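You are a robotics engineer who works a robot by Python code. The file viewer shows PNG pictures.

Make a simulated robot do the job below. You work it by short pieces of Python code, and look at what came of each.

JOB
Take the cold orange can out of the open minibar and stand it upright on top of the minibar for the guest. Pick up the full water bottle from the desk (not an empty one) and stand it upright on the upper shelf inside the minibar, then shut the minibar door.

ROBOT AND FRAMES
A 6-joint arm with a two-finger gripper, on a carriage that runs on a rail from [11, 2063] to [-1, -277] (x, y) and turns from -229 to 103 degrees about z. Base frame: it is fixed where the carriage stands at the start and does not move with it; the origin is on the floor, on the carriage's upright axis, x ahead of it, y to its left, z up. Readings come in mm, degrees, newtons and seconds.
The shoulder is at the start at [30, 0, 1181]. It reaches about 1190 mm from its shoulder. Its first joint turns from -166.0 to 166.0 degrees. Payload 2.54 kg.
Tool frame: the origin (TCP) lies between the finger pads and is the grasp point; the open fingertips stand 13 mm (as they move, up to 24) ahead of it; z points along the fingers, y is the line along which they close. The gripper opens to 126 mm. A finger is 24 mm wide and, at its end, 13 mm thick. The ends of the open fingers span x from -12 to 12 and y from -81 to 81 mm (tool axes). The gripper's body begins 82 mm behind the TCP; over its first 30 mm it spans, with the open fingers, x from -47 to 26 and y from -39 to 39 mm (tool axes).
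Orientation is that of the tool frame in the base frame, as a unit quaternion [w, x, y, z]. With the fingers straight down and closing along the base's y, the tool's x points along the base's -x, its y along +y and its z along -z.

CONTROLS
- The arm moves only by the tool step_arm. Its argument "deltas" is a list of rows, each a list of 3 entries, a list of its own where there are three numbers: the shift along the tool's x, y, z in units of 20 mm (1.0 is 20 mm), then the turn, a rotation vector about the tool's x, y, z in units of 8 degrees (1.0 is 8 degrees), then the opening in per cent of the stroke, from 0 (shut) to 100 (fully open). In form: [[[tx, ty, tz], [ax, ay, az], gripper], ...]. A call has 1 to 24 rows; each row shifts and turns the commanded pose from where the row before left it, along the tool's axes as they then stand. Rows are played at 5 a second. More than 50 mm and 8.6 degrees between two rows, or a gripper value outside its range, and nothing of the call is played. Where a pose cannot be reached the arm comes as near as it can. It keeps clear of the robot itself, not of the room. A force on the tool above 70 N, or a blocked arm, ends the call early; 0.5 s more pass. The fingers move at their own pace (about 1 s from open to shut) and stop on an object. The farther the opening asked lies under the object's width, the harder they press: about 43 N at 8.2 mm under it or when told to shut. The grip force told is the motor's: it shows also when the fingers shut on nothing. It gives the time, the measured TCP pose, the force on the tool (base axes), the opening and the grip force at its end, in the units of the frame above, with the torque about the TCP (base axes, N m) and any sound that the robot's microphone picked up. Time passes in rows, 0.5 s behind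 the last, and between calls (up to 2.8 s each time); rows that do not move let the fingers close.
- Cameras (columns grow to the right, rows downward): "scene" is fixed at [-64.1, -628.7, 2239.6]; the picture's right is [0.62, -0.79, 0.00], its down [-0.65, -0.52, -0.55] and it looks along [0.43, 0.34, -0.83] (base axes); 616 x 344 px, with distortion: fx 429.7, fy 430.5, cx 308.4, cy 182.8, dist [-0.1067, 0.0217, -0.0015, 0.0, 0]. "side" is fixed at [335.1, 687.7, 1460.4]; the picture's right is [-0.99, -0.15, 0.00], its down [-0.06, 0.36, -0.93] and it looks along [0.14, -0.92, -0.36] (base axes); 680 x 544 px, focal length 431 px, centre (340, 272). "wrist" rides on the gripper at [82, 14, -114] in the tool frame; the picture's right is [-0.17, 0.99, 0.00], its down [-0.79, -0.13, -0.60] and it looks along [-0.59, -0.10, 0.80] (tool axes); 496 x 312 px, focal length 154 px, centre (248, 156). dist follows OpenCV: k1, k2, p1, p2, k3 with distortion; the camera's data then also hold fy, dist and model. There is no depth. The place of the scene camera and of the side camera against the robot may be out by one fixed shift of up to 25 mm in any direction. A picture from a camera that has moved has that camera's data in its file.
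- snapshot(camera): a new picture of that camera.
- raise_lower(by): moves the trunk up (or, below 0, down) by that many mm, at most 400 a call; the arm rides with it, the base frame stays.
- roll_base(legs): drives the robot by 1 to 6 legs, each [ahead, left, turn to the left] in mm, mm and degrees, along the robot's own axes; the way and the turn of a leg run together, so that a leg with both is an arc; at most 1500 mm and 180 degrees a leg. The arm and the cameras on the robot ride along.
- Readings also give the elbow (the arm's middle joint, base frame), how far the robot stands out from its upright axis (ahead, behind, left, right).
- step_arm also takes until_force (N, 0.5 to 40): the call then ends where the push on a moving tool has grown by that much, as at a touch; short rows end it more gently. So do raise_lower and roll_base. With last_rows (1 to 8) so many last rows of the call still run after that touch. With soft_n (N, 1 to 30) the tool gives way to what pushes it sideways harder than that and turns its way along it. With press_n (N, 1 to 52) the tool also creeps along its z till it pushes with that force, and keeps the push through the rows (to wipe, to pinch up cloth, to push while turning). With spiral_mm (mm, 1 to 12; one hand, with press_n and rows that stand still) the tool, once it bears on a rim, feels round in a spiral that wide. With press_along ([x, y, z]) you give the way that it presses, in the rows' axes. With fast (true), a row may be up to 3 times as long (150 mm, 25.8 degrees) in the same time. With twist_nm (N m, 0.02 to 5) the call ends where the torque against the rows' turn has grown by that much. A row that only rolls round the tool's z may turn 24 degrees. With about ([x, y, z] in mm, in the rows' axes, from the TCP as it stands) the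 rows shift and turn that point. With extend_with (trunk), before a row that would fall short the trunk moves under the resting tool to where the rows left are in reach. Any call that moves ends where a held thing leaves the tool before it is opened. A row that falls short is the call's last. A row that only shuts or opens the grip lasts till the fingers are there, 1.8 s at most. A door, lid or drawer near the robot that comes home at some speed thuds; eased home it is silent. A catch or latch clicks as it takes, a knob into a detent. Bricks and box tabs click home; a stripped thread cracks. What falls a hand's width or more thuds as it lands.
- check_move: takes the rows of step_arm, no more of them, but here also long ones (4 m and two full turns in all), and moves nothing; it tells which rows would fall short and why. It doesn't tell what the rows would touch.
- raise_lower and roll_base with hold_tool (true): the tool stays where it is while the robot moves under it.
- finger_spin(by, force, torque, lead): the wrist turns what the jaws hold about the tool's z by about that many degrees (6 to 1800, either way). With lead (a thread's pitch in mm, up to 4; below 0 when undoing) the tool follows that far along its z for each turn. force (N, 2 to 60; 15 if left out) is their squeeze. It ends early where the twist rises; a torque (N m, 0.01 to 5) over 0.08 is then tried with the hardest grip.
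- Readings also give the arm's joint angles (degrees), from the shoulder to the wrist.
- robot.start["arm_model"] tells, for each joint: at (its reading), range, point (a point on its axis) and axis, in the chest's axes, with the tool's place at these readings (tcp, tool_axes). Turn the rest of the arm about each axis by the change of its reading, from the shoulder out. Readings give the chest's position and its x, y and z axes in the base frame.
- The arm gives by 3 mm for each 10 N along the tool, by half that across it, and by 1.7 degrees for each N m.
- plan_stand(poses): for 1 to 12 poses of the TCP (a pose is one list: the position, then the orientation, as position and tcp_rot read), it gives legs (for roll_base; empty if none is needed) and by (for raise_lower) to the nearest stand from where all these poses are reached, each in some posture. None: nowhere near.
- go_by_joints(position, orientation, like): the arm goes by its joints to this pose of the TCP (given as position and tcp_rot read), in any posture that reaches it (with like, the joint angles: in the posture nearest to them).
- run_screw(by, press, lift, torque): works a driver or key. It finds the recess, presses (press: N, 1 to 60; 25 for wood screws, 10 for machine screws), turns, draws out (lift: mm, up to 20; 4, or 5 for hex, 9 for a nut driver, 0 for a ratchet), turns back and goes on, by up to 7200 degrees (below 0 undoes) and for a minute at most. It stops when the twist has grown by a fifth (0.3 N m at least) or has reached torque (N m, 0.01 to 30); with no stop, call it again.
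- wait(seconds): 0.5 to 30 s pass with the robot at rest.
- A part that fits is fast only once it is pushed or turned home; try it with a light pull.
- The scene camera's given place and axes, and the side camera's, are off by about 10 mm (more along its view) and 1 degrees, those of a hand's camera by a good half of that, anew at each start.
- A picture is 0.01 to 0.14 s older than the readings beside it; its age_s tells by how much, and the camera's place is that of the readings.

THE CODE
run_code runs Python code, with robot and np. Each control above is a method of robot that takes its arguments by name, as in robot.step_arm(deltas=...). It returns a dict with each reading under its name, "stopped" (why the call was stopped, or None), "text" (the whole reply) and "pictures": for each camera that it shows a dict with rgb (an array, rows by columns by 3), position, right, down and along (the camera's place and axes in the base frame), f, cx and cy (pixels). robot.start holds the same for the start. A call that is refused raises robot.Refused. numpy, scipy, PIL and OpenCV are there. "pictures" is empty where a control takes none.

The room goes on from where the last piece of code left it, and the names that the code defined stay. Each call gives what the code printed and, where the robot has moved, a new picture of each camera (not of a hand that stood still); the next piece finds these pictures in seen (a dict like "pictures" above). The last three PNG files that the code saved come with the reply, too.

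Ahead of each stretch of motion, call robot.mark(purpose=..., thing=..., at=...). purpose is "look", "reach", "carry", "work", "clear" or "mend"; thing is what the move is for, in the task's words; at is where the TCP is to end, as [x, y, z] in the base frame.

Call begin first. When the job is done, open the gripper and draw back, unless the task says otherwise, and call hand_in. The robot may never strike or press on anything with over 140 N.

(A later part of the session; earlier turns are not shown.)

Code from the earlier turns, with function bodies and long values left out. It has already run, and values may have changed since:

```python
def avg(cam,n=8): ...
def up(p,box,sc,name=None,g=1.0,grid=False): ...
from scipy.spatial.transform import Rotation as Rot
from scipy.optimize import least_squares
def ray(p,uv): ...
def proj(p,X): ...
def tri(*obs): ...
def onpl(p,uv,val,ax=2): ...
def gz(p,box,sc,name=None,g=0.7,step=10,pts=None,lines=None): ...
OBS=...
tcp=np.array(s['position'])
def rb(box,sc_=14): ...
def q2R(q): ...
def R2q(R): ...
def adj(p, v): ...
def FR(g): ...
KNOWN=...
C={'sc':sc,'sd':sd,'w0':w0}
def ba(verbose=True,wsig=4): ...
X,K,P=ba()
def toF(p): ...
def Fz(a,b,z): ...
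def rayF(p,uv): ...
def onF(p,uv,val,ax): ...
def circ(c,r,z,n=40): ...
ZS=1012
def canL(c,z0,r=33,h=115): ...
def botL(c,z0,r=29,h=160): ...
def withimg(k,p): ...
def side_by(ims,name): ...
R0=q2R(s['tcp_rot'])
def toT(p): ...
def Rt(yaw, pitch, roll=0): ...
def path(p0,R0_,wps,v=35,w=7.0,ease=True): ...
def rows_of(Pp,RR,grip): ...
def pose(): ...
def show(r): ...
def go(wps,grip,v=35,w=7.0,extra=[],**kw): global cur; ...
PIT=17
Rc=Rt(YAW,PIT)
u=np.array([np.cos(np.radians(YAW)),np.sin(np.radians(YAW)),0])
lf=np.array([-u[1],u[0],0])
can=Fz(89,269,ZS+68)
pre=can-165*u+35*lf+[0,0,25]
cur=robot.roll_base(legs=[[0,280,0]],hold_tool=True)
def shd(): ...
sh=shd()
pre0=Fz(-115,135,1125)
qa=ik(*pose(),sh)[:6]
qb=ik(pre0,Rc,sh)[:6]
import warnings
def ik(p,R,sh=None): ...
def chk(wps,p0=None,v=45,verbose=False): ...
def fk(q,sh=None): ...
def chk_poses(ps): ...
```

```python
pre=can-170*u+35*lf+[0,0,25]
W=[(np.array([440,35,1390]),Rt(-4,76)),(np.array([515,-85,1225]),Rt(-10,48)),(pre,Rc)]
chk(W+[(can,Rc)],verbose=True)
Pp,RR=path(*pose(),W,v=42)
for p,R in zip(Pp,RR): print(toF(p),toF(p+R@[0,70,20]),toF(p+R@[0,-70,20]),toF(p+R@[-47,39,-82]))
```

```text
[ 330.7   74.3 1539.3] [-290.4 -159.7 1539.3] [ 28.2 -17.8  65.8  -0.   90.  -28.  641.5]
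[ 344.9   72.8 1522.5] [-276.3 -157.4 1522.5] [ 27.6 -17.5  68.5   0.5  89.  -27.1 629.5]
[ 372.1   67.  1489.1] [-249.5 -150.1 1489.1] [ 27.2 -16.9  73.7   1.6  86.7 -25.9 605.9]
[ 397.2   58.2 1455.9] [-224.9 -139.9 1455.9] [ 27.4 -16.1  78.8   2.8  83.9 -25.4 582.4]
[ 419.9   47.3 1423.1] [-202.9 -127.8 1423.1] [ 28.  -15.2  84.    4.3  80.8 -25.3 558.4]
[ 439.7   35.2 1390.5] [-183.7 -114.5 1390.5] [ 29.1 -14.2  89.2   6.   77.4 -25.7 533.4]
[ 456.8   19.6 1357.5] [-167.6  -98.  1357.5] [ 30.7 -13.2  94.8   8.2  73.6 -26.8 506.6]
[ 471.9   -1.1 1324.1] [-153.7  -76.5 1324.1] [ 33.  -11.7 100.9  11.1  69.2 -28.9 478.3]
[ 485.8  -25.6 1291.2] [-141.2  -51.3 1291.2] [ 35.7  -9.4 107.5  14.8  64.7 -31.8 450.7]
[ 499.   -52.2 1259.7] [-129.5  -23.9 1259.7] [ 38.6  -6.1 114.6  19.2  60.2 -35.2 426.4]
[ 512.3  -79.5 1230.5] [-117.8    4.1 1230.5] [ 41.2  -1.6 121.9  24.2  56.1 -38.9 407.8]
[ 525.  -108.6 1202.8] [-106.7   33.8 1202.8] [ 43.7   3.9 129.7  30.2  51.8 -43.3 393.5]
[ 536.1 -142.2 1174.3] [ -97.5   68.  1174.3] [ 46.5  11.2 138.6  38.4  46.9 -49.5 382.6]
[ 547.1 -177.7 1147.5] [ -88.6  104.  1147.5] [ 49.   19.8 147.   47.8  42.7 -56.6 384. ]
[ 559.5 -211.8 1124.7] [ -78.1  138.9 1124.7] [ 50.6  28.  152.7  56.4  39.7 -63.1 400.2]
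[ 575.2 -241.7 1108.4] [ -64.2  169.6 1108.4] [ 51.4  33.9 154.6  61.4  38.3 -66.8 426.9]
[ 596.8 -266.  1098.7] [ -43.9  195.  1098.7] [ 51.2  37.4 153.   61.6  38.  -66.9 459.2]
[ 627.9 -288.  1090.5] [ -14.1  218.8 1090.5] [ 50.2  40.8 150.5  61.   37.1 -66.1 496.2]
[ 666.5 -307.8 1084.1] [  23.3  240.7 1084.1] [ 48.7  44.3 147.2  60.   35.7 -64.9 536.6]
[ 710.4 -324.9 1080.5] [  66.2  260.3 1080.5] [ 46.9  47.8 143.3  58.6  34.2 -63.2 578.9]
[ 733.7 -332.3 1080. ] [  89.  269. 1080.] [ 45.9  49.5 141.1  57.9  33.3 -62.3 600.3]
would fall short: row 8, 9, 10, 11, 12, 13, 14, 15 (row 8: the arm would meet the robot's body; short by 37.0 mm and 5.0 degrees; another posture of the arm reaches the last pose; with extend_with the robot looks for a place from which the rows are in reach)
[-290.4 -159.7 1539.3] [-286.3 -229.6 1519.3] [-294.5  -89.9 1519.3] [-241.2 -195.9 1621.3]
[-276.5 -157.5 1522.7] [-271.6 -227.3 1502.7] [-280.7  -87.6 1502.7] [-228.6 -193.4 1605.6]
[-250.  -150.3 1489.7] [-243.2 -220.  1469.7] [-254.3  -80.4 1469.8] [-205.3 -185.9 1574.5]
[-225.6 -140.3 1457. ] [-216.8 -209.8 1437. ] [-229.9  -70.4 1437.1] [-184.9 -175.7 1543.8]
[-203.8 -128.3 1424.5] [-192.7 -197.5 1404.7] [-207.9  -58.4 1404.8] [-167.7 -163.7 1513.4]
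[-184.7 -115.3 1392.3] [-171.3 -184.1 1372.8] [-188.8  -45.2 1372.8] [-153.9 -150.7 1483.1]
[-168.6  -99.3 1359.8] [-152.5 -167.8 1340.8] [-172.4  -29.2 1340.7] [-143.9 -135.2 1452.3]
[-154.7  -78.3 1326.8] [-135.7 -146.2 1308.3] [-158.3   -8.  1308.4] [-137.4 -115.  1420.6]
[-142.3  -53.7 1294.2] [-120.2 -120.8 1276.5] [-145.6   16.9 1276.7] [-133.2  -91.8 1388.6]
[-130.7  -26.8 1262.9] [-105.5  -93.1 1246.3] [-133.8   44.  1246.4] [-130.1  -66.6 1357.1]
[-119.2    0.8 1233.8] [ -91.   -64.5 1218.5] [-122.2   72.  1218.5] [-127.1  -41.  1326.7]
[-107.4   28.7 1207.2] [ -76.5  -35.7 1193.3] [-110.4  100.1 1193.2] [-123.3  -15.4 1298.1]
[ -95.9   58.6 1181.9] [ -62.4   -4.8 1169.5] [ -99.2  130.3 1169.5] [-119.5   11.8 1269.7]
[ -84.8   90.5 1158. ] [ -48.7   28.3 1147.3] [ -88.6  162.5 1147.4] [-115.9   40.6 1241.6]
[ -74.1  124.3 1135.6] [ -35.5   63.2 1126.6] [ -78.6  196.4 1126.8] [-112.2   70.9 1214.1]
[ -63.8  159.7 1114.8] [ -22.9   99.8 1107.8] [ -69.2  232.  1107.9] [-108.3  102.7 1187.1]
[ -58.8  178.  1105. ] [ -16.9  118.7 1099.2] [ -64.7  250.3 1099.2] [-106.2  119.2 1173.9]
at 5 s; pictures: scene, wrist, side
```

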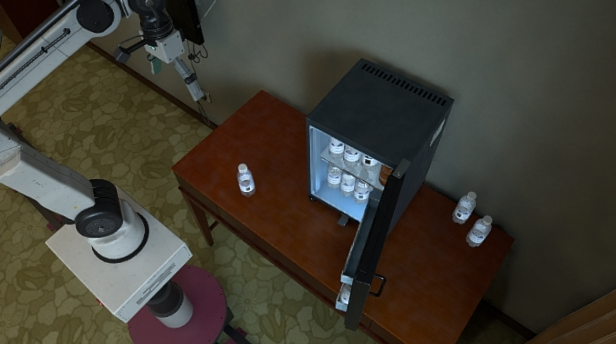

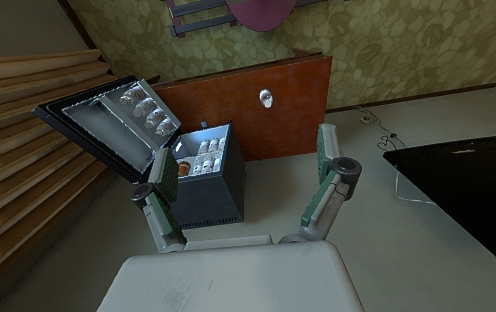

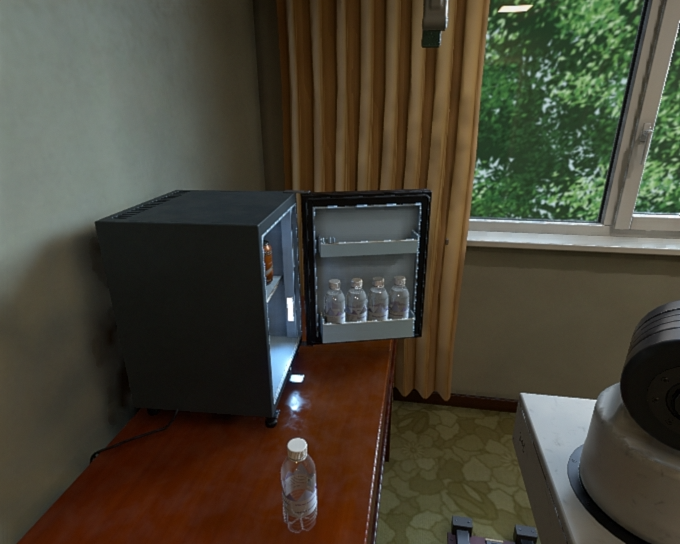

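```python
pre=can-175*u+38*lf+[0,0,25]
W=[(np.array([458,52,1380]),Rt(-4,78)),(np.array([527,-50,1212]),Rt(-10,52)),(pre,Rc)]
Pp,RR=path(*pose(),W,v=42)
for p,R in zip(Pp,RR): print(toF(p),ik(p,R))
t=robot.check_move(deltas=rows_of(Pp,RR,61))['text']; print(t)
if 'would fall short: row' not in t:
    go(W,lambda f:100 if f<0.3 else 61,v=42,extra=[[[0,0,0],[0,0,0],61]])
```

```text
[-290.4 -159.7 1539.3] [ 28.2 -17.8  65.8  -0.   90.  -28.  641.5]
[-275.3 -158.6 1524. ] [ 27.2 -17.2  68.4   0.3  89.5 -26.8 631.7]
[-246.6 -154.8 1493.2] [ 25.9 -16.   73.3   0.9  87.9 -24.9 612.3]
[-220.2 -149.4 1462.2] [ 25.3 -14.9  78.2   1.7  85.9 -23.5 592.5]
[-196.4 -142.7 1430.9] [ 25.  -13.8  83.    2.7  83.4 -22.6 571.8]
[-175.6 -135.2 1399.4] [ 25.2 -12.8  87.9   3.7  80.6 -22.  549.8]
[-158.2 -126.6 1367.5] [ 25.6 -11.8  92.9   4.9  77.6 -21.8 525.9]
[-143.4 -112.6 1333.3] [ 26.9 -10.7  98.6   6.6  73.8 -22.5 498.5]
[-130.5  -93.3 1298.2] [ 29.   -9.2 104.8   8.9  69.4 -24.  469.3]
[-119.2  -70.3 1264.2] [ 31.5  -6.9 111.5  11.9  64.7 -26.4 441.2]
[-109.   -45.2 1233.3] [ 34.2  -3.7 118.4  15.6  60.  -29.3 417. ]
[ -99.7  -19.5 1207.4] [ 36.8   0.2 125.   20.   55.7 -32.8 399.4]
[ -91.     8.5 1184.4] [ 39.5   5.  131.5  25.1  51.7 -37.  388. ]
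[ -83.    40.1 1162.9] [ 42.2  10.8 138.1  31.2  47.8 -42.1 383.1]
[ -75.9   74.8 1143.3] [ 45.   17.3 144.1  38.4  44.4 -48.1 386.1]
[ -69.8  112.4 1125.9] [ 47.7  24.3 149.4  46.9  41.4 -55.  397.6]
[ -64.6  152.5 1111.2] [ 50.3  31.3 153.4  56.5  39.1 -62.9 417.7]
[ -62.4  173.4 1105. ] [ 51.5  34.8 154.8  61.8  38.2 -67.1 430.7]
every row is in reach
18 rows
{'stopped': None, 'clock': 9.3, 'position': [576.8, -241.3, 1103.5], 'tcp_rot': [0.59, 0.119, 0.794, -0.086], 'wrist_force': [0.0, 0.1, -0.1], 'moment': [-0.02, 0.01, 0.01], 'finger_gap': 75.2, 'grasp_force': 0.1, 'joint angles': [51.2, 34.9, 0.0, 155.2, 61.7, 37.9, -66.7], 'elbow': [192.8, 36.0, 1548.3], "joints allow a turn about the tool's z of": [240.0, -100.0], 'trunk travel left (down, up)': [-402.0, 88.0], 'robot x, y, heading': [1.5, 236.6, 0.0], 'chest position': [0.8, 235.1, 1180.3]}
F [ -62.5  169.3 1103.5] yaw,pitch,roll [-16.8  16.8   0.2]
at 9 s; pictures: scene, wrist, side
```

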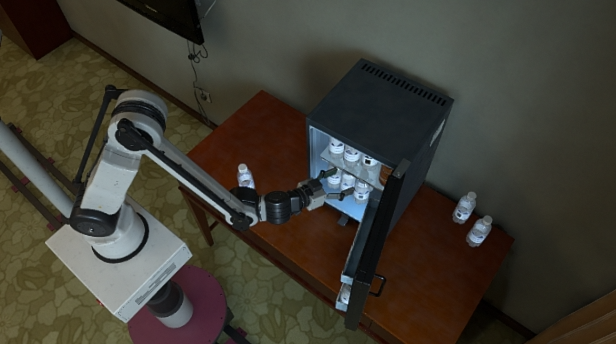

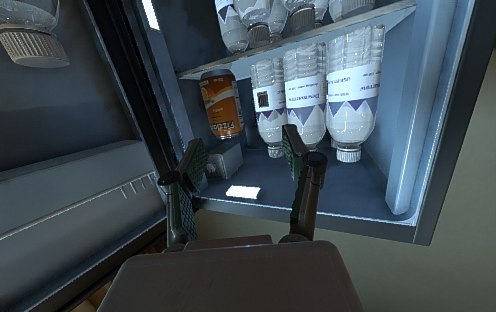

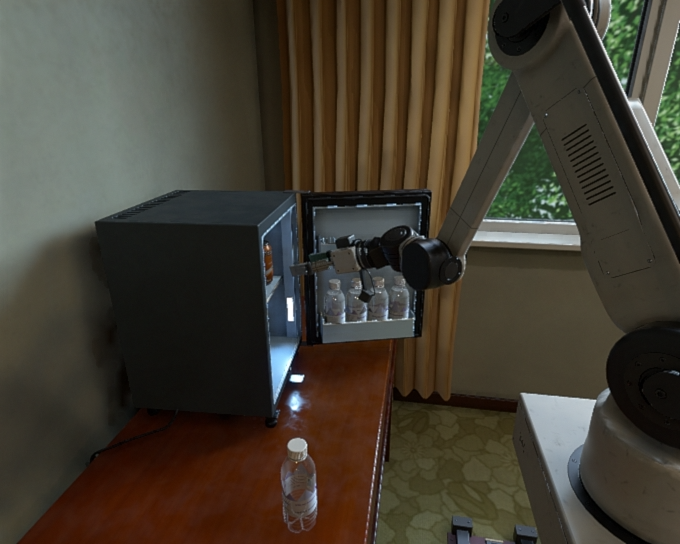

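```python
B1={c:avg(c,8) for c in ['scene','side','wrist']}; w1=B1['wrist']; T1=pose()
k1=adj(w1,X[12:18])
L=canL(Fz(89,269,0),ZS)+botL(Fz(110,187,0),ZS,h=167)
L.append(np.array([Fz(200,21,ZS),Fz(46,21,ZS),Fz(46,324,ZS),Fz(200,324,ZS)]))
L.append(np.array([Fz(0,0,1000),Fz(0,0,1242.8),Fz(0,345,1242.8),Fz(0,345,900)]))
gz(k1,(130,0,496,270),4,'a.png',0.7,lines=L,step=20)
gz(w1,(160,30,340,215),7,'b.png',0.7)
p,R=T1
pts=[p+R@np.array([x,y,23]) for x in(-12,12) for y in(-50.5,-37.5,37.5,50.5)]+[k1['position']]
side_by([gz(adj(B1['side'],X[6:12]),(280,215,420,315),7,None,0.6,pts=pts),gz(adj(B1['scene'],X[:6]),(285,155,355,225),9,None,0.7,pts=pts)],'c.png')
```

```text
at 9 s; pictures: a.png, b.png, c.png
```

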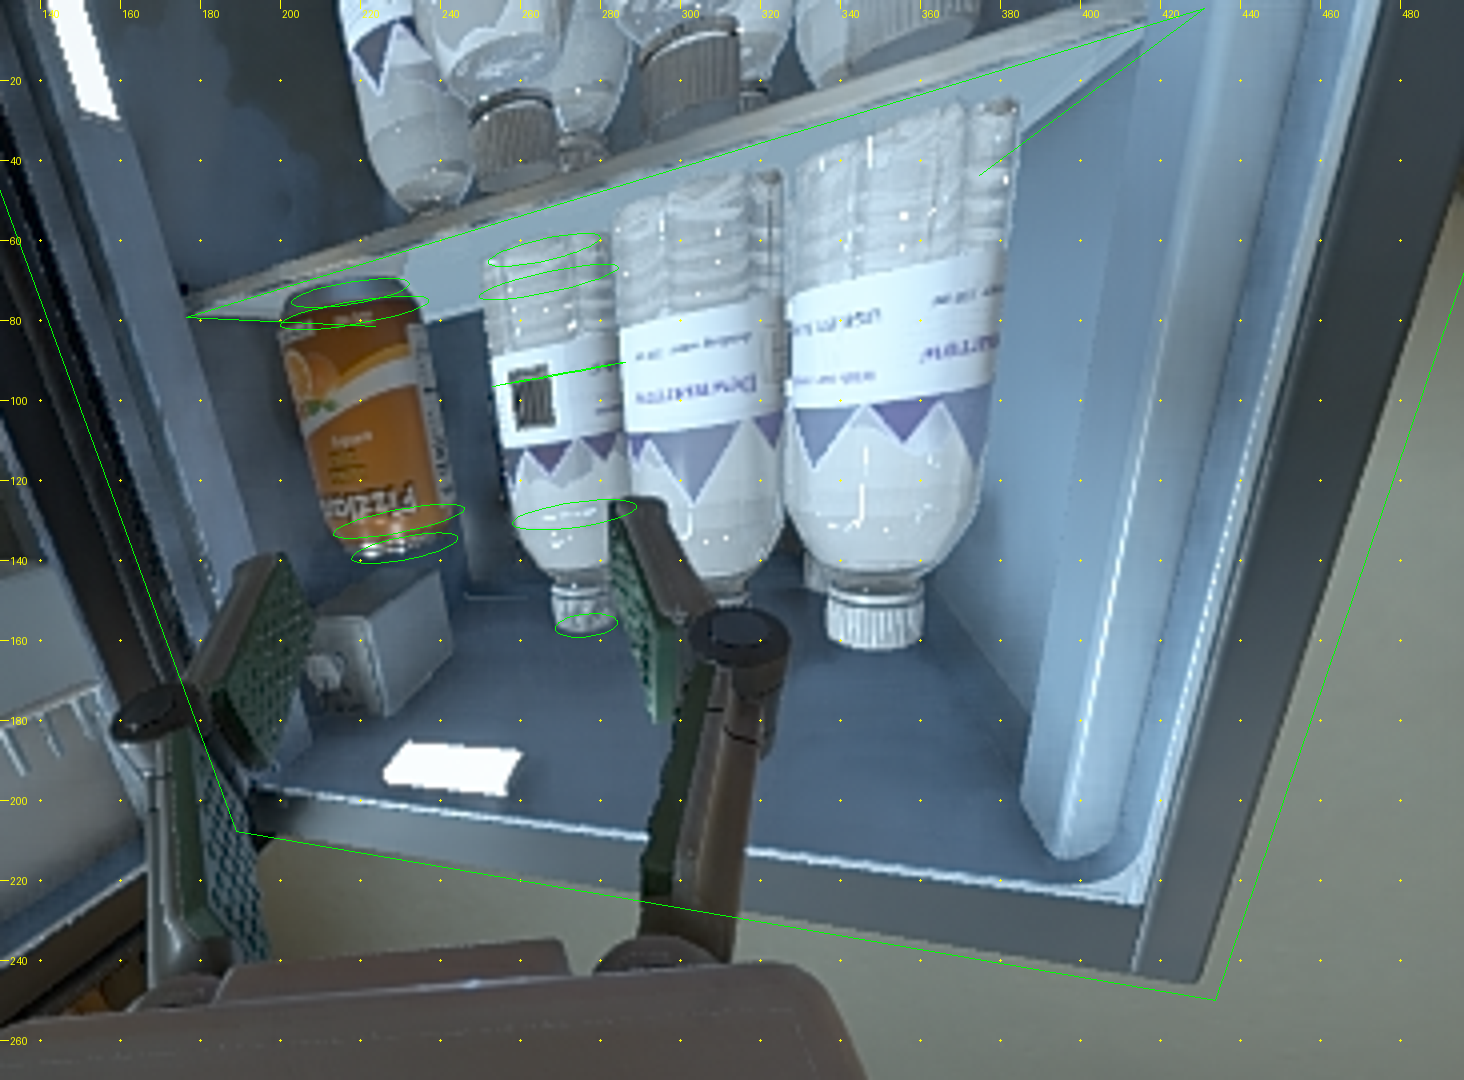

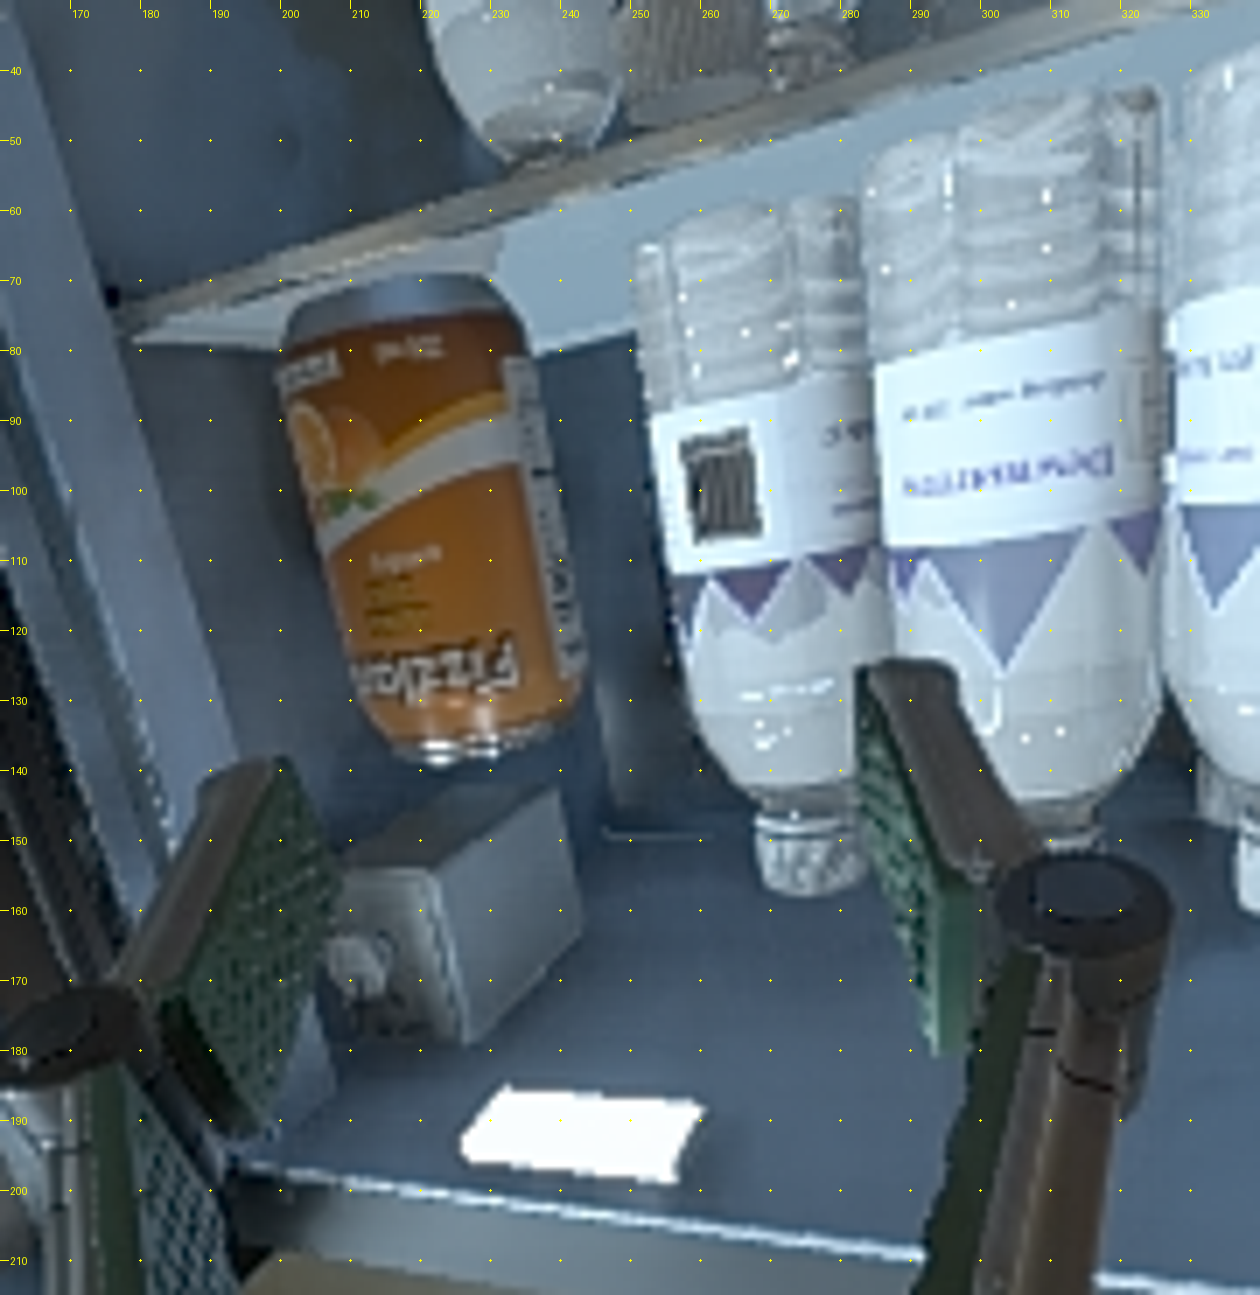

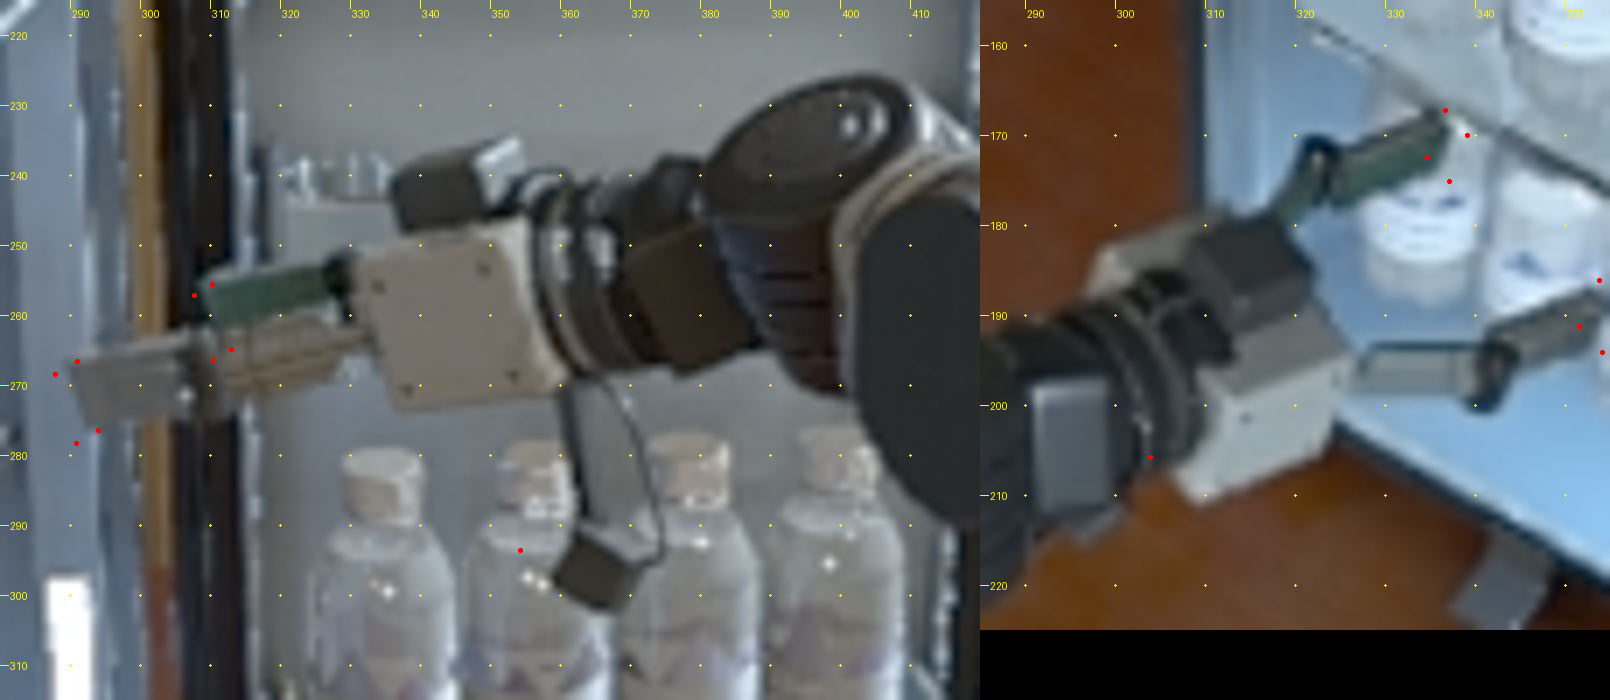

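```python
C['w1']=w1
OBS['FLT']['w1']=(429.3,245.6); OBS['inTL']['w1']=(415.3,226.0)
OBS['lampT']={'sd':(289.5,297.2),'w0':(175.6,150.6),'w1':(155.3,29.3)}
T0=(tcp,R0)
# tool-fixed points: (camera, pose, function of params, uv)
TOOL=[('sc',T0,lambda t:[t[0],-t[3],t[2]],(164,43.6)),('sc',T0,lambda t:[-t[0],-t[3],t[2]],(176.3,34.7)),('sc',T0,lambda t:[-t[0],-t[3],t[1]],(180.5,49.6)),('sc',T0,lambda t:[t[0],-t[3],t[1]],(168.8,58)),
('sd',T1,lambda t:[-t[0],t[3],t[1]],(333.9,255.8)),('sd',T1,lambda t:[-t[0],t[3],t[2]],(349,253.3)),('sd',T1,lambda t:[t[0],t[3],t[1]],(338.2,270.6)),('sd',T1,lambda t:[t[0],t[3],t[2]],(353.2,268.4)),
('sc',T1,lambda t:[-t[0],-t[3],t[2]],(314.5,201.4)),
('w1',T1,lambda t:[t[6],t[4],t[5]],(282.3,125.3)),('w1',T1,lambda t:[t[6],-t[4],t[5]],(200.8,138.2)),('w1',T1,lambda t:[-t[6],-t[4],t[5]],(209,155.5)),('w1',T1,lambda t:[-t[6],t[4],t[5]],(282.3,145)),
('w1',T1,lambda t:[12.5,t[7],t[8]],(315,158.2)),('w1',T1,lambda t:[12.5,-t[7],t[8]],(168.6,178)),
('sd',T1,lambda t:[-t[6],-t[4],t[5]],(308.3,255.3)),('sc',T1,lambda t:[-12.5,t[7],t[8]],(322.5,172.5)),('sc',T1,lambda t:[-12.5,-t[7],t[8]],(342,195.3)),
]
LINES=[('w1',lambda F,g:(F(0,0,0),F(0,g[5],0)),[(205,210.3),(280,223),(340,232.2)]),
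       ('w1',lambda F,g:(F(0,0,0),F(0,0,-200)),[(495.5,49),(465,139.5)])]
def ba(verbose=True):
    free=[k for k in OBS if k not in('FLT','BLT','BRT','FLB','FRT')]
    def cams(x): return {c:adj(C[c],x[0:6] if c.startswith('sc') else x[6:12] if c.startswith('sd') else x[12:18]) for c in C}
    def pts(x):
        g=x[18:25]; F=FR(g)
        P={'FLT':F(0,0,0),'BLT':F(g[4],0,0),'BRT':F(g[4],g[5],0),'FLB':F(0,0,-g[6]),'FRT':F(0,g[5],0)}
        for i,k in enumerate(free): P[k]=x[34+3*i:37+3*i]
        return P
    t0=np.array([19,-88,-125,38,37.5,21,11.5,50,-31.]); ts=np.array([5,5,5,1,1,2,1,5,5])
    def res(x):
        K=cams(x);P=pts(x);r=[];t=x[25:34];g=x[18:25]
        for k,o in OBS.items():
            for c,uv in o.items(): r+=list((proj(K[c],P[k])-uv)/0.6)
        for c,X_,uv in KNOWN: r+=list((proj(K[c],X_)-uv)/(3 if c[0]=='w' else 1.0))
        for c,T,fn,uv in TOOL: r+=list((proj(K[c],T[0]+T[1]@np.array(fn(t)))-uv)/(0.8 if c[0]=='w' else 0.5))
        for c,fn,uvs in LINES:
            a,b=proj(K[c],np.array(fn(FR(g),g))); n=np.array([-(b-a)[1],(b-a)[0]]); n/=np.linalg.norm(n)
            r+=[(np.array(q)-a)@n/0.8 for q in uvs]
        r+=list(x[0:6]/[15,15,20,1,1,1])+list(x[6:12]/[15,15,20,1,1,1])+list(x[12:18]/[5,5,7,.6,.6,.6])+list((t-t0)/ts)
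        r+=list((P['doorTin']-P['doorBin'])[:2]/3)
        return np.array(r)
    x0=np.r_[np.zeros(18),620,-72,1252,3,330,345,453,t0,np.concatenate([tri(*[(C[c],uv) for c,uv in OBS[k].items()])[0] for k in free])]
    o=least_squares(res,x0,loss='soft_l1',f_scale=1.5)
    sg=np.sqrt(np.diag(np.linalg.inv(o.jac.T@o.jac)))
    K=cams(o.x);P=pts(o.x)
    if verbose:
        print('cost',o.cost); print(o.x[:6],o.x[6:12],o.x[12:18],sg[12:18]); print('fridge',o.x[18:25],sg[18:25]); print('tool',o.x[25:34])
        for k in OBS: print(k,P[k],{c:(proj(K[c],P[k])-uv).round(1).tolist() for c,uv in OBS[k].items()})
        print([(c,(proj(K[c],T[0]+T[1]@np.array(fn(o.x[25:34])))-uv).round(1).tolist()) for c,T,fn,uv in TOOL])
    return o.x,K,P
X,K,P=ba(); g=X[18:25]
def fitcyl(sil,c0,r0,rs=3):
    def res(x):
        r=[]
        for k,uv in sil:
            o,d=ray(k,uv); dh=d[:2]/np.linalg.norm(d[:2]); v=x[:2]-o[:2]
            dist=np.linalg.norm(v)/np.linalg.norm(d[:2])
            r.append((abs(v[0]*dh[1]-v[1]*dh[0])-x[2])/(0.5*dist/k['f']))
        return np.r_[r,(x[2]-r0)/rs]
    o=least_squares(res,np.r_[c0[:2],r0]); return o.x,o.fun
SC=[(K['w1'],(200.0,86)),(K['w1'],(204.2,100)),(K['w1'],(209.3,120)),(K['w1'],(236.3,82)),(K['w1'],(239.5,100)),(K['w1'],(243,122)),(K['sd'],(272.5,260)),(K['sd'],(273.3,273)),(K['sc'],(379.2,177)),(K['sc'],(381,168)),(K['w0'],(189,170)),(K['w0'],(187.4,174))]
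cx,e=fitcyl(SC,can,33,1); print('can',cx,toF([*cx[:2],0]),e)
SN=[(K['w1'],(252.6,89)),(K['w1'],(255.7,111)),(K['w1'],(251,74)),(K['sc'],(362,158)),(K['w0'],(192,170)),(K['sc'],(378.3,163))]
nx,e=fitcyl(SN,Fz(110,187,0),29.5,0.5); print('nb',nx,toF([*nx[:2],0]),e)
for uv in [(226.7,179.2),(243,162.5),(208,186.5),(208,178)]: print('ceil',uv,onF(K['w1'],uv,g[2]-27,2))
a_=onF(K['w1'],(226.7,179.2),g[2]-27,2)
print('box bottom',onF(K['w1'],(221,154),a_[0],0),onF(K['w1'],(239.8,142.5),a_[1],1))
for z in (1008,1012,1016):
    print(z,[onF(K[c],uv,z,2) for c,uv in [('sc',(320,155.5)),('w0',(200,154.5)),('sd',(281.5,276.0)),('w1',(178.5,78.3)),('w1',(260,53.8)),('w1',(320,35))]])
```

```text
cost 33.466307123327844
[11.9 12.4  6.2  0.1 -0.7  0.8] [-10.5   9.6   1.9   0.2  -0.8   0.1] [ 4.1 -4.   4.7 -1.   0.3  0.5] [0.4 0.8 1.2 0.1 0.1 0.1]
fridge [ 632.4  -68.3 1240.6    2.8  333.5  346.9  450.5] [1.1 1.2 1.  0.3 1.8 2.4 2. ]
tool [  17.   -93.1 -131.2   37.9   38.6   21.1   11.2   49.6  -32.2]
FLT [ 632.4  -68.3 1240.6] {'sc': [-0.3, -0.3], 'sd': [0.3, -0.3], 'w0': [0.1, 0.0], 'w1': [0.3, 0.4]}
BLT [ 965.6  -52.3 1240.6] {'sc': [0.4, 0.1], 'sd': [0.0, -0.1], 'w0': [-0.5, -0.0]}
BRT [ 982.2 -398.8 1240.6] {'sc': [0.0, -0.2], 'sd': [0.2, 0.0]}
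FLB [632.4 -68.3 790.1] {'sc': [-0.3, -1.3], 'sd': [0.4, 0.2], 'w0': [-0.0, -0.3]}
cap [512.2 147.9 927.8] {'sc': [-0.1, 0.3], 'sd': [-0.2, -0.1], 'w0': [0.1, -0.4]}
dFL [393.8 490.4 763.1] {'sc': [-0.3, 0.1], 'w0': [-0.1, 0.3]}
hinge [ 616.  -408.9 1242.8] {'sc': [-0.5, 1.3], 'sd': [-0.4, -0.1], 'w0': [-0.0, 1.0]}
doorTin [ 295.1 -485.5 1234.5] {'sc': [0.1, -0.2], 'sd': [0.3, 0.0], 'w0': [0.1, 0.2]}
doorBin [ 296.9 -483.7  796.9] {'sc': [0.3, 0.2], 'sd': [0.3, -0.2], 'w0': [0.4, -0.1]}
tab [ 623.5 -240.6  778.4] {'sc': [-0.6, 1.1], 'sd': [-0.5, -0.2], 'w0': [-0.0, 0.3]}
rackU [ 325.2 -428.3 1118.7] {'sc': [-0.6, 0.6], 'sd': [-1.0, -0.2], 'w0': [-0.1, 0.0]}
rackLb [ 320.7 -425.1  825.2] {'sc': [0.1, 0.0], 'sd': [-0.3, -0.1], 'w0': [0.1, -0.7]}
inTL [ 632.2  -84.  1214.8] {'sc': [0.5, 0.3], 'sd': [-0.3, 0.0], 'w0': [-0.5, 0.0], 'w1': [0.2, 0.1]}
inBL [632.6 -81.9 813.2] {'sc': [0.1, -0.2], 'sd': [0.0, 0.0], 'w0': [-0.1, -0.2]}
lampT [ 673.6 -381.3  947.8] {'sd': [0.0, -0.1], 'w0': [-0.5, -0.1], 'w1': [0.1, -0.1]}
[('sc', [-0.2, -0.2]), ('sc', [-0.1, 0.2]), ('sc', [0.2, -0.2]), ('sc', [0.0, -0.1]), ('sd', [-0.0, 0.2]), ('sd', [0.1, 0.1]), ('sd', [-0.2, 0.1]), ('sd', [-0.0, 0.1]), ('sc', [0.3, -0.3]), ('w1', [-0.4, -0.3]), ('w1', [0.8, -0.5]), ('w1', [0.1, 0.3]), ('w1', [0.5, 0.0]), ('w1', [-0.2, 0.2]), ('w1', [-0.6, 0.1]), ('sd', [1.0, 0.5]), ('sc', [0.2, -0.3]), ('sc', [0.1, -1.3])]
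can [ 736.8 -336.4   32.5] [ 91.4 272.8   0. ] [ 0.2 -0.8 -0.8  0.3  0.3 -0.6  1.1  0.9 -0.9 -0.8  0.5  0.7 -0.5]
nb [ 756.2 -248.5   29.4] [115.  185.9   0. ] [ 0.   0.4 -1.  -0.4  1.4  0.  -0.2]
ceil (226.7, 179.2) [  69.4  290.  1213.6]
ceil (243, 162.5) [ 155.4  288.7 1213.6]
ceil (208, 186.5) [  37.5  317.  1213.6]
ceil (208, 178) [  70.1  340.9 1213.6]
box bottom [  69.4  288.6 1154.6] [ 161.9  290.  1160.3]
1008 [array([  50.4,   20.4, 1008. ]), array([  43.8,  159.2, 1008. ]), array([  47.8,  322.5, 1008. ]), array([  50.9,  322.7, 1008. ]), array([  51.1,  176.6, 1008. ]), array([  48. ,  105.4, 1008. ])]
1012 [array([  47.9,   22.1, 1012. ]), array([  41.2,  157. , 1012. ]), array([  45.1,  312.7, 1012. ]), array([  32.9,  305.9, 1012. ]), array([  33.1,  171.4, 1012. ]), array([  30.2,  105.8, 1012. ])]
1016 [array([  45.3,   23.8, 1016. ]), array([  38.6,  154.9, 1016. ]), array([  42.4,  302.8, 1016. ]), array([  14.9,  289.2, 1016. ]), array([  15.1,  166.1, 1016. ]), array([  12.4,  106.2, 1016. ])]
at 9 s; pictures: none, as the robot has not moved
```

```python
ZS=1008.4
YAW=g[3]-20; Rc=Rt(YAW,PIT); u=np.array([np.cos(np.radians(YAW)),np.sin(np.radians(YAW)),0]); lf=np.array([-u[1],u[0],0]); Z=np.array([0,0,1.])
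can=np.array([cx[0],cx[1],ZS+66])
STILL=lambda gr:[[0,0,0],[0,0,0],gr]
go([(can-120*u+20*lf+12*Z,Rc),(can-58*u+2*lf+1*Z,Rc)],61,v=20,extra=[STILL(61)])
print('target',can-58*u+2*lf+Z)
w2=avg('wrist',6); T2=pose(); k2=adj(w2,X[12:18])
L=canL(can,ZS)+botL(nx,ZS,h=167)+[np.array([Fz(200,21,ZS),Fz(48.5,21,ZS),Fz(48.5,325,ZS),Fz(200,325,ZS)])]
gz(k2,(150,20,380,230),6,'a.png',0.7,lines=L)
```

```text
9 rows
{'stopped': None, 'clock': 11.4, 'position': [683.5, -318.9, 1078.9], 'tcp_rot': [0.586, 0.118, 0.797, -0.088], 'wrist_force': [0.3, 1.2, -0.6], 'moment': [-0.02, 0.05, 0.01], 'finger_gap': 75.2, 'grasp_force': 0.0, 'joint angles': [48.1, 46.5, 0.0, 145.8, 59.0, 35.3, -64.1], 'elbow': [245.8, -4.7, 1487.8], "joints allow a turn about the tool's z of": [230.0, -100.0], 'trunk travel left (down, up)': [-402.0, 88.0], 'robot x, y, heading': [1.5, 236.6, 0.0], 'chest position': [0.9, 235.0, 1180.3]}
F [  39.   252.7 1078.9] yaw,pitch,roll [-17.   17.3  -0.1]
target [ 682.  -317.3 1075.4]
at 11 s; pictures: scene, wrist, side, a.png
```

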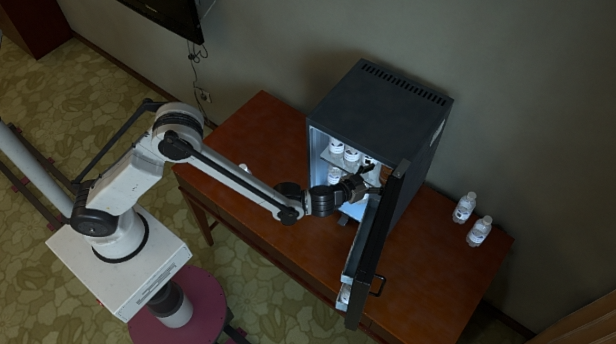

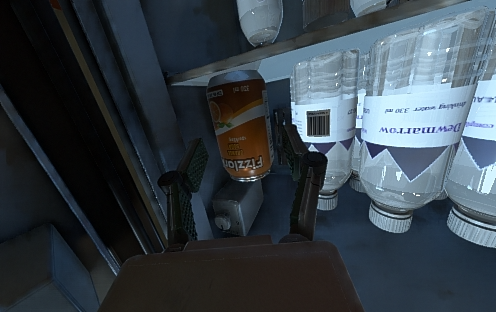

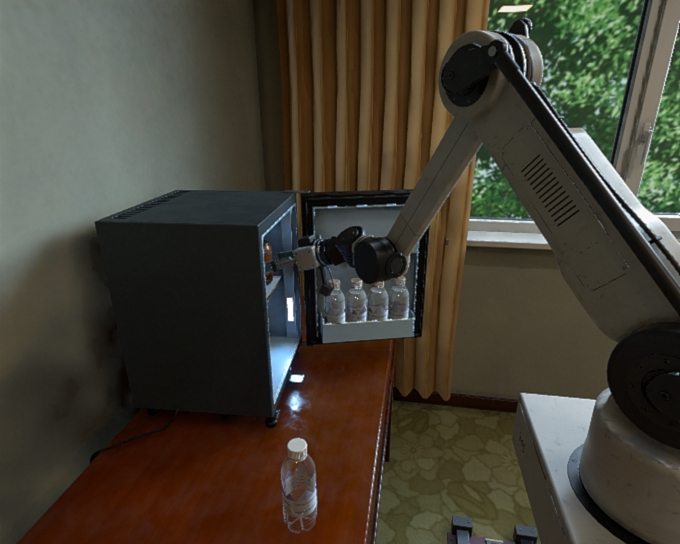

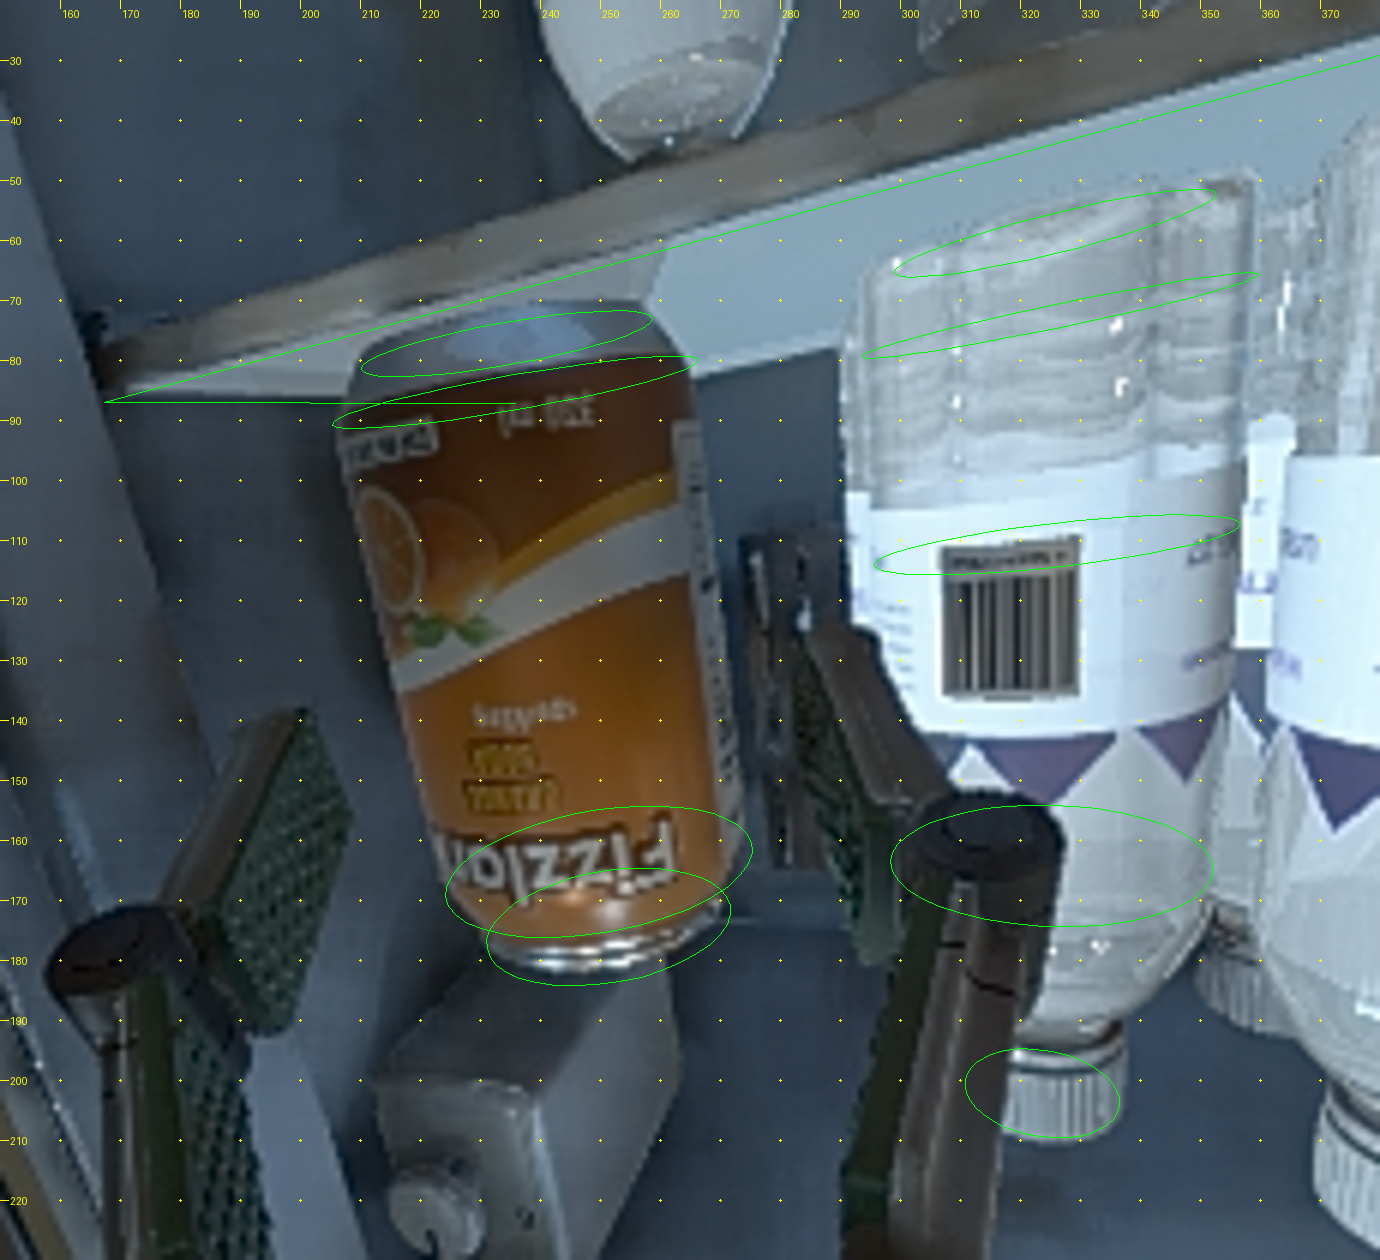

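```python
r=go([(can-3*u+1.5*lf,Rc)],61,v=14,until_force=8)
w3=r['pictures'].get('wrist'); 
if not r['stopped']:
    if w3 is not None: gz(adj(w3,X[12:18]),(130,0,420,260),4,'a.png',0.7,lines=canL(can,ZS))
    cur=robot.step_arm(deltas=[STILL(45)]); show(cur)
```

```text
5 rows
{'stopped': None, 'clock': 13.9, 'position': [734.0, -335.0, 1073.0], 'tcp_rot': [0.586, 0.12, 0.797, -0.09], 'wrist_force': [0.2, -0.3, 0.4], 'moment': [-0.01, 0.0, -0.02], 'finger_gap': 75.2, 'grasp_force': 0.1, 'joint angles': [45.8, 50.4, 0.0, 141.5, 56.8, 32.8, -61.3], 'elbow': [269.6, -9.5, 1464.7], "joints allow a turn about the tool's z of": [230.0, -110.0], 'trunk travel left (down, up)': [-402.0, 88.0], 'robot x, y, heading': [1.5, 236.6, 0.0], 'chest position': [0.9, 235.0, 1180.3]}
F [  88.7  271.2 1073. ] yaw,pitch,roll [-17.3  17.3  -0.2]
{'stopped': None, 'clock': 15.0, 'position': [733.9, -335.1, 1072.9], 'tcp_rot': [0.59, 0.121, 0.793, -0.091], 'wrist_force': [0.5, -0.3, 0.7], 'mean force': [-0.08, -0.12, 0.01], 'moment': [0.0, -0.05, 0.03], 'finger_gap': 62.1, 'grasp_force': 32.8, 'joint angles': [45.8, 50.6, 0.0, 141.8, 57.7, 32.6, -62.1], 'elbow': [268.6, -12.7, 1463.2], "joints allow a turn about the tool's z of": [230.0, -110.0], 'trunk travel left (down, up)': [-402.0, 88.0], 'robot x, y, heading': [1.5, 236.6, 0.0], 'chest position': [0.8, 235.1, 1180.3]}
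F [  88.6  271.3 1072.9] yaw,pitch,roll [-17.4  16.7  -0.1]
at 15 s; pictures: scene, wrist, side
```

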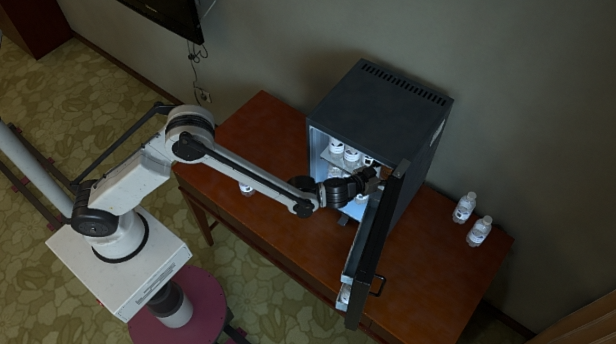

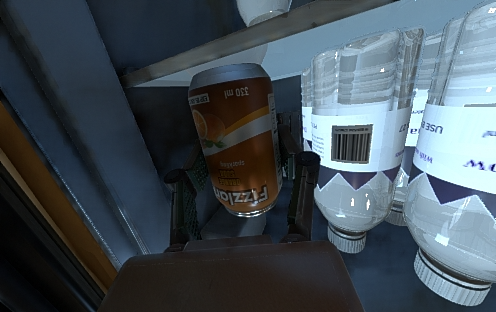

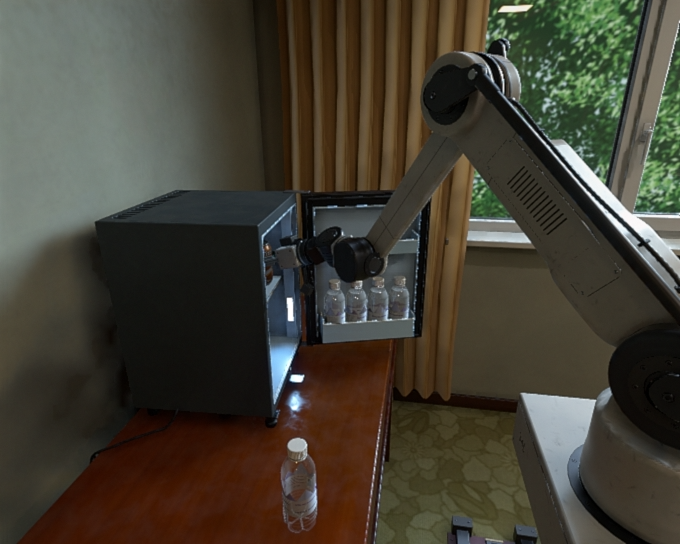

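```python
hg=pose()[0][2]-ZS; ZT=g[2]
top=Fz(88,185,ZT+hg); p0=pose()[0]
W=[(p0-6*u+8*Z,Rc,9),(p0-65*u+2*lf+14*Z,Rc,22),(p0-125*u+20*lf+30*Z,Rc,30),(Fz(-72,185,1165),Rc,35),(Fz(-68,182,1295),Rc,38),(Fz(-15,183,ZT+hg+35),Rc,32),(top+[-15,0,22],Rc,28),(top+7*Z,Rc,14)]
Pp,RR=path(*pose(),W)
for p,R in zip(Pp,RR): print(toF(p),ik(p,R))
t=robot.check_move(deltas=rows_of(Pp,RR,45)[:24])['text']; print(t,len(Pp))
if 'every row' in t:
    robot.mark(purpose='carry',thing='orange can',at=[float(v) for v in top])
    go(W,45)
```

```text
[  88.6  271.3 1072.9] [ 45.9  50.4 141.8  57.8  32.6 -62.1 601.5]
[  87.   270.8 1077.1] [ 45.9  49.9 141.5  57.7  32.9 -62.  600.2]
[  79.1  267.9 1082. ] [ 46.3  48.7 141.7  57.8  33.3 -62.2 592.8]
[  60.5  261.2 1083.9] [ 47.1  47.2 143.3  58.5  34.  -63.  575.5]
[  36.8  251.4 1085.8] [ 48.2  45.3 145.4  59.2  34.9 -64.  552.7]
[  14.3  238.1 1089.7] [ 49.   43.1 147.5  59.8  35.6 -64.7 528.2]
[  -9.  219. 1097.] [ 49.6  40.2 149.5  60.3  36.1 -65.2 498.5]
[ -32.3  204.2 1109.3] [ 50.5  37.  150.5  60.9  36.9 -66.  472.5]
[ -58.7  191.7 1134.2] [ 52.   32.1 149.5  61.8  38.2 -67.1 447.5]
[ -72.   185.  1164.7] [ 52.7  27.3 146.4  62.2  38.9 -67.7 437. ]
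[ -71.6  183.7 1200.5] [ 52.6  23.  141.3  62.2  38.8 -67.6 441.9]
[ -70.7  182.9 1242.1] [ 52.5  18.5 135.3  62.1  38.6 -67.5 452.1]
[ -69.1  182.3 1280.2] [ 52.3  14.9 129.6  62.   38.5 -67.4 464.9]
[ -62.6  181.9 1308.6] [ 51.7  12.9 125.3  61.6  38.  -66.9 479.1]
[ -36.   182.5 1333.1] [ 49.5  12.9 121.2  60.2  36.  -65.1 504.3]
[  -7.4  183.1 1340. ] [ 47.3  14.6 119.6  58.6  34.1 -63.2 523.9]
[  23.2  183.4 1337.4] [ 45.   17.1 119.2  56.7  32.2 -61.  541.2]
[  53.2  183.8 1332.7] [ 43.   19.7 118.9  54.8  30.5 -58.7 558.3]
[  73.6  184.3 1326.8] [ 41.7  21.8 118.9  53.5  29.5 -57.2 569.7]
[  84.9  184.8 1317.8] [ 41.   23.3 119.6  52.8  28.9 -56.4 574.2]
[  88.   185.  1312.1] [ 40.8  23.9 120.2  52.6  28.8 -56.2 574.4]
every row is in reach 21
20 rows
{'stopped': None, 'clock': 19.5, 'position': [730.5, -248.3, 1312.6], 'tcp_rot': [0.587, 0.124, 0.795, -0.089], 'wrist_force': [-0.4, -0.1, -3.5], 'moment': [0.01, 0.0, -0.01], 'finger_gap': 62.0, 'grasp_force': 32.6, 'joint angles': [40.7, 24.0, 0.0, 120.2, 52.1, 28.7, -55.5], 'elbow': [169.5, 118.9, 1590.0], "joints allow a turn about the tool's z of": [230.0, -110.0], 'trunk travel left (down, up)': [-402.0, 88.0], 'robot x, y, heading': [1.5, 236.6, 0.0], 'chest position': [1.1, 235.0, 1180.3]}
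F [  89.3  184.5 1312.6] yaw,pitch,roll [-17.5  17.2   0.2]
at 19 s; pictures: scene, wrist, side
```

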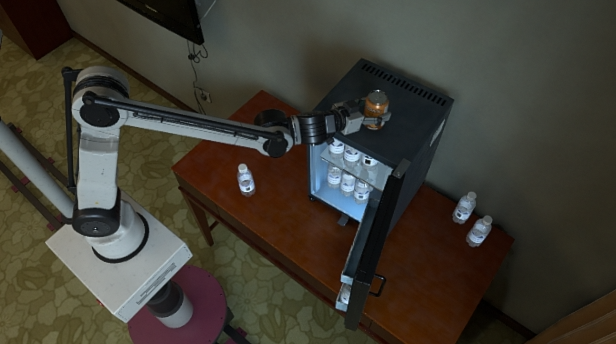

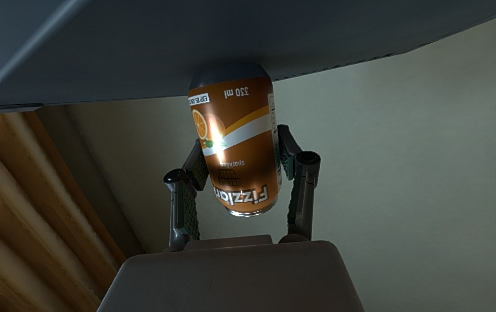

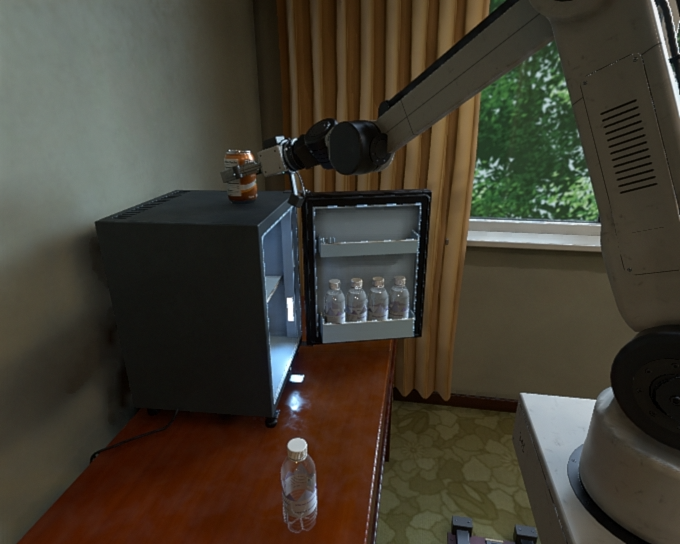

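```python
p0,R_=pose()
cur=robot.step_arm(deltas=[[(R_.T@(-2.5*Z)/20).tolist(),[0,0,0],45]]*6,until_force=3); show(cur)
```

```text
{'stopped': "stopped in row 3: the force on the tool changed by as much as was asked; the commanded pose now lies on the row's line, as far along as the tool got", 'clock': 20.7, 'position': [729.4, -250.5, 1308.6], 'tcp_rot': [0.587, 0.123, 0.795, -0.089], 'wrist_force': [-0.6, 0.5, -3.9], 'moment': [0.01, -0.03, 0.0], 'finger_gap': 62.0, 'grasp_force': 32.8, 'joint angles': [40.8, 24.3, 0.0, 120.6, 52.2, 28.8, -55.6], 'elbow': [169.4, 116.0, 1591.0], "joints allow a turn about the tool's z of": [230.0, -110.0], 'trunk travel left (down, up)': [-402.0, 88.0], 'robot x, y, heading': [1.5, 236.6, 0.0], 'chest position': [1.0, 235.0, 1180.2], 'stopped in row 3': "the force on the tool changed by as much as was asked; the commanded pose now lies on the row's line, as far along as the tool got"}
F [  88.1  186.6 1308.6] yaw,pitch,roll [-17.4  17.1   0.2]
at 21 s; pictures: scene, wrist, side
```

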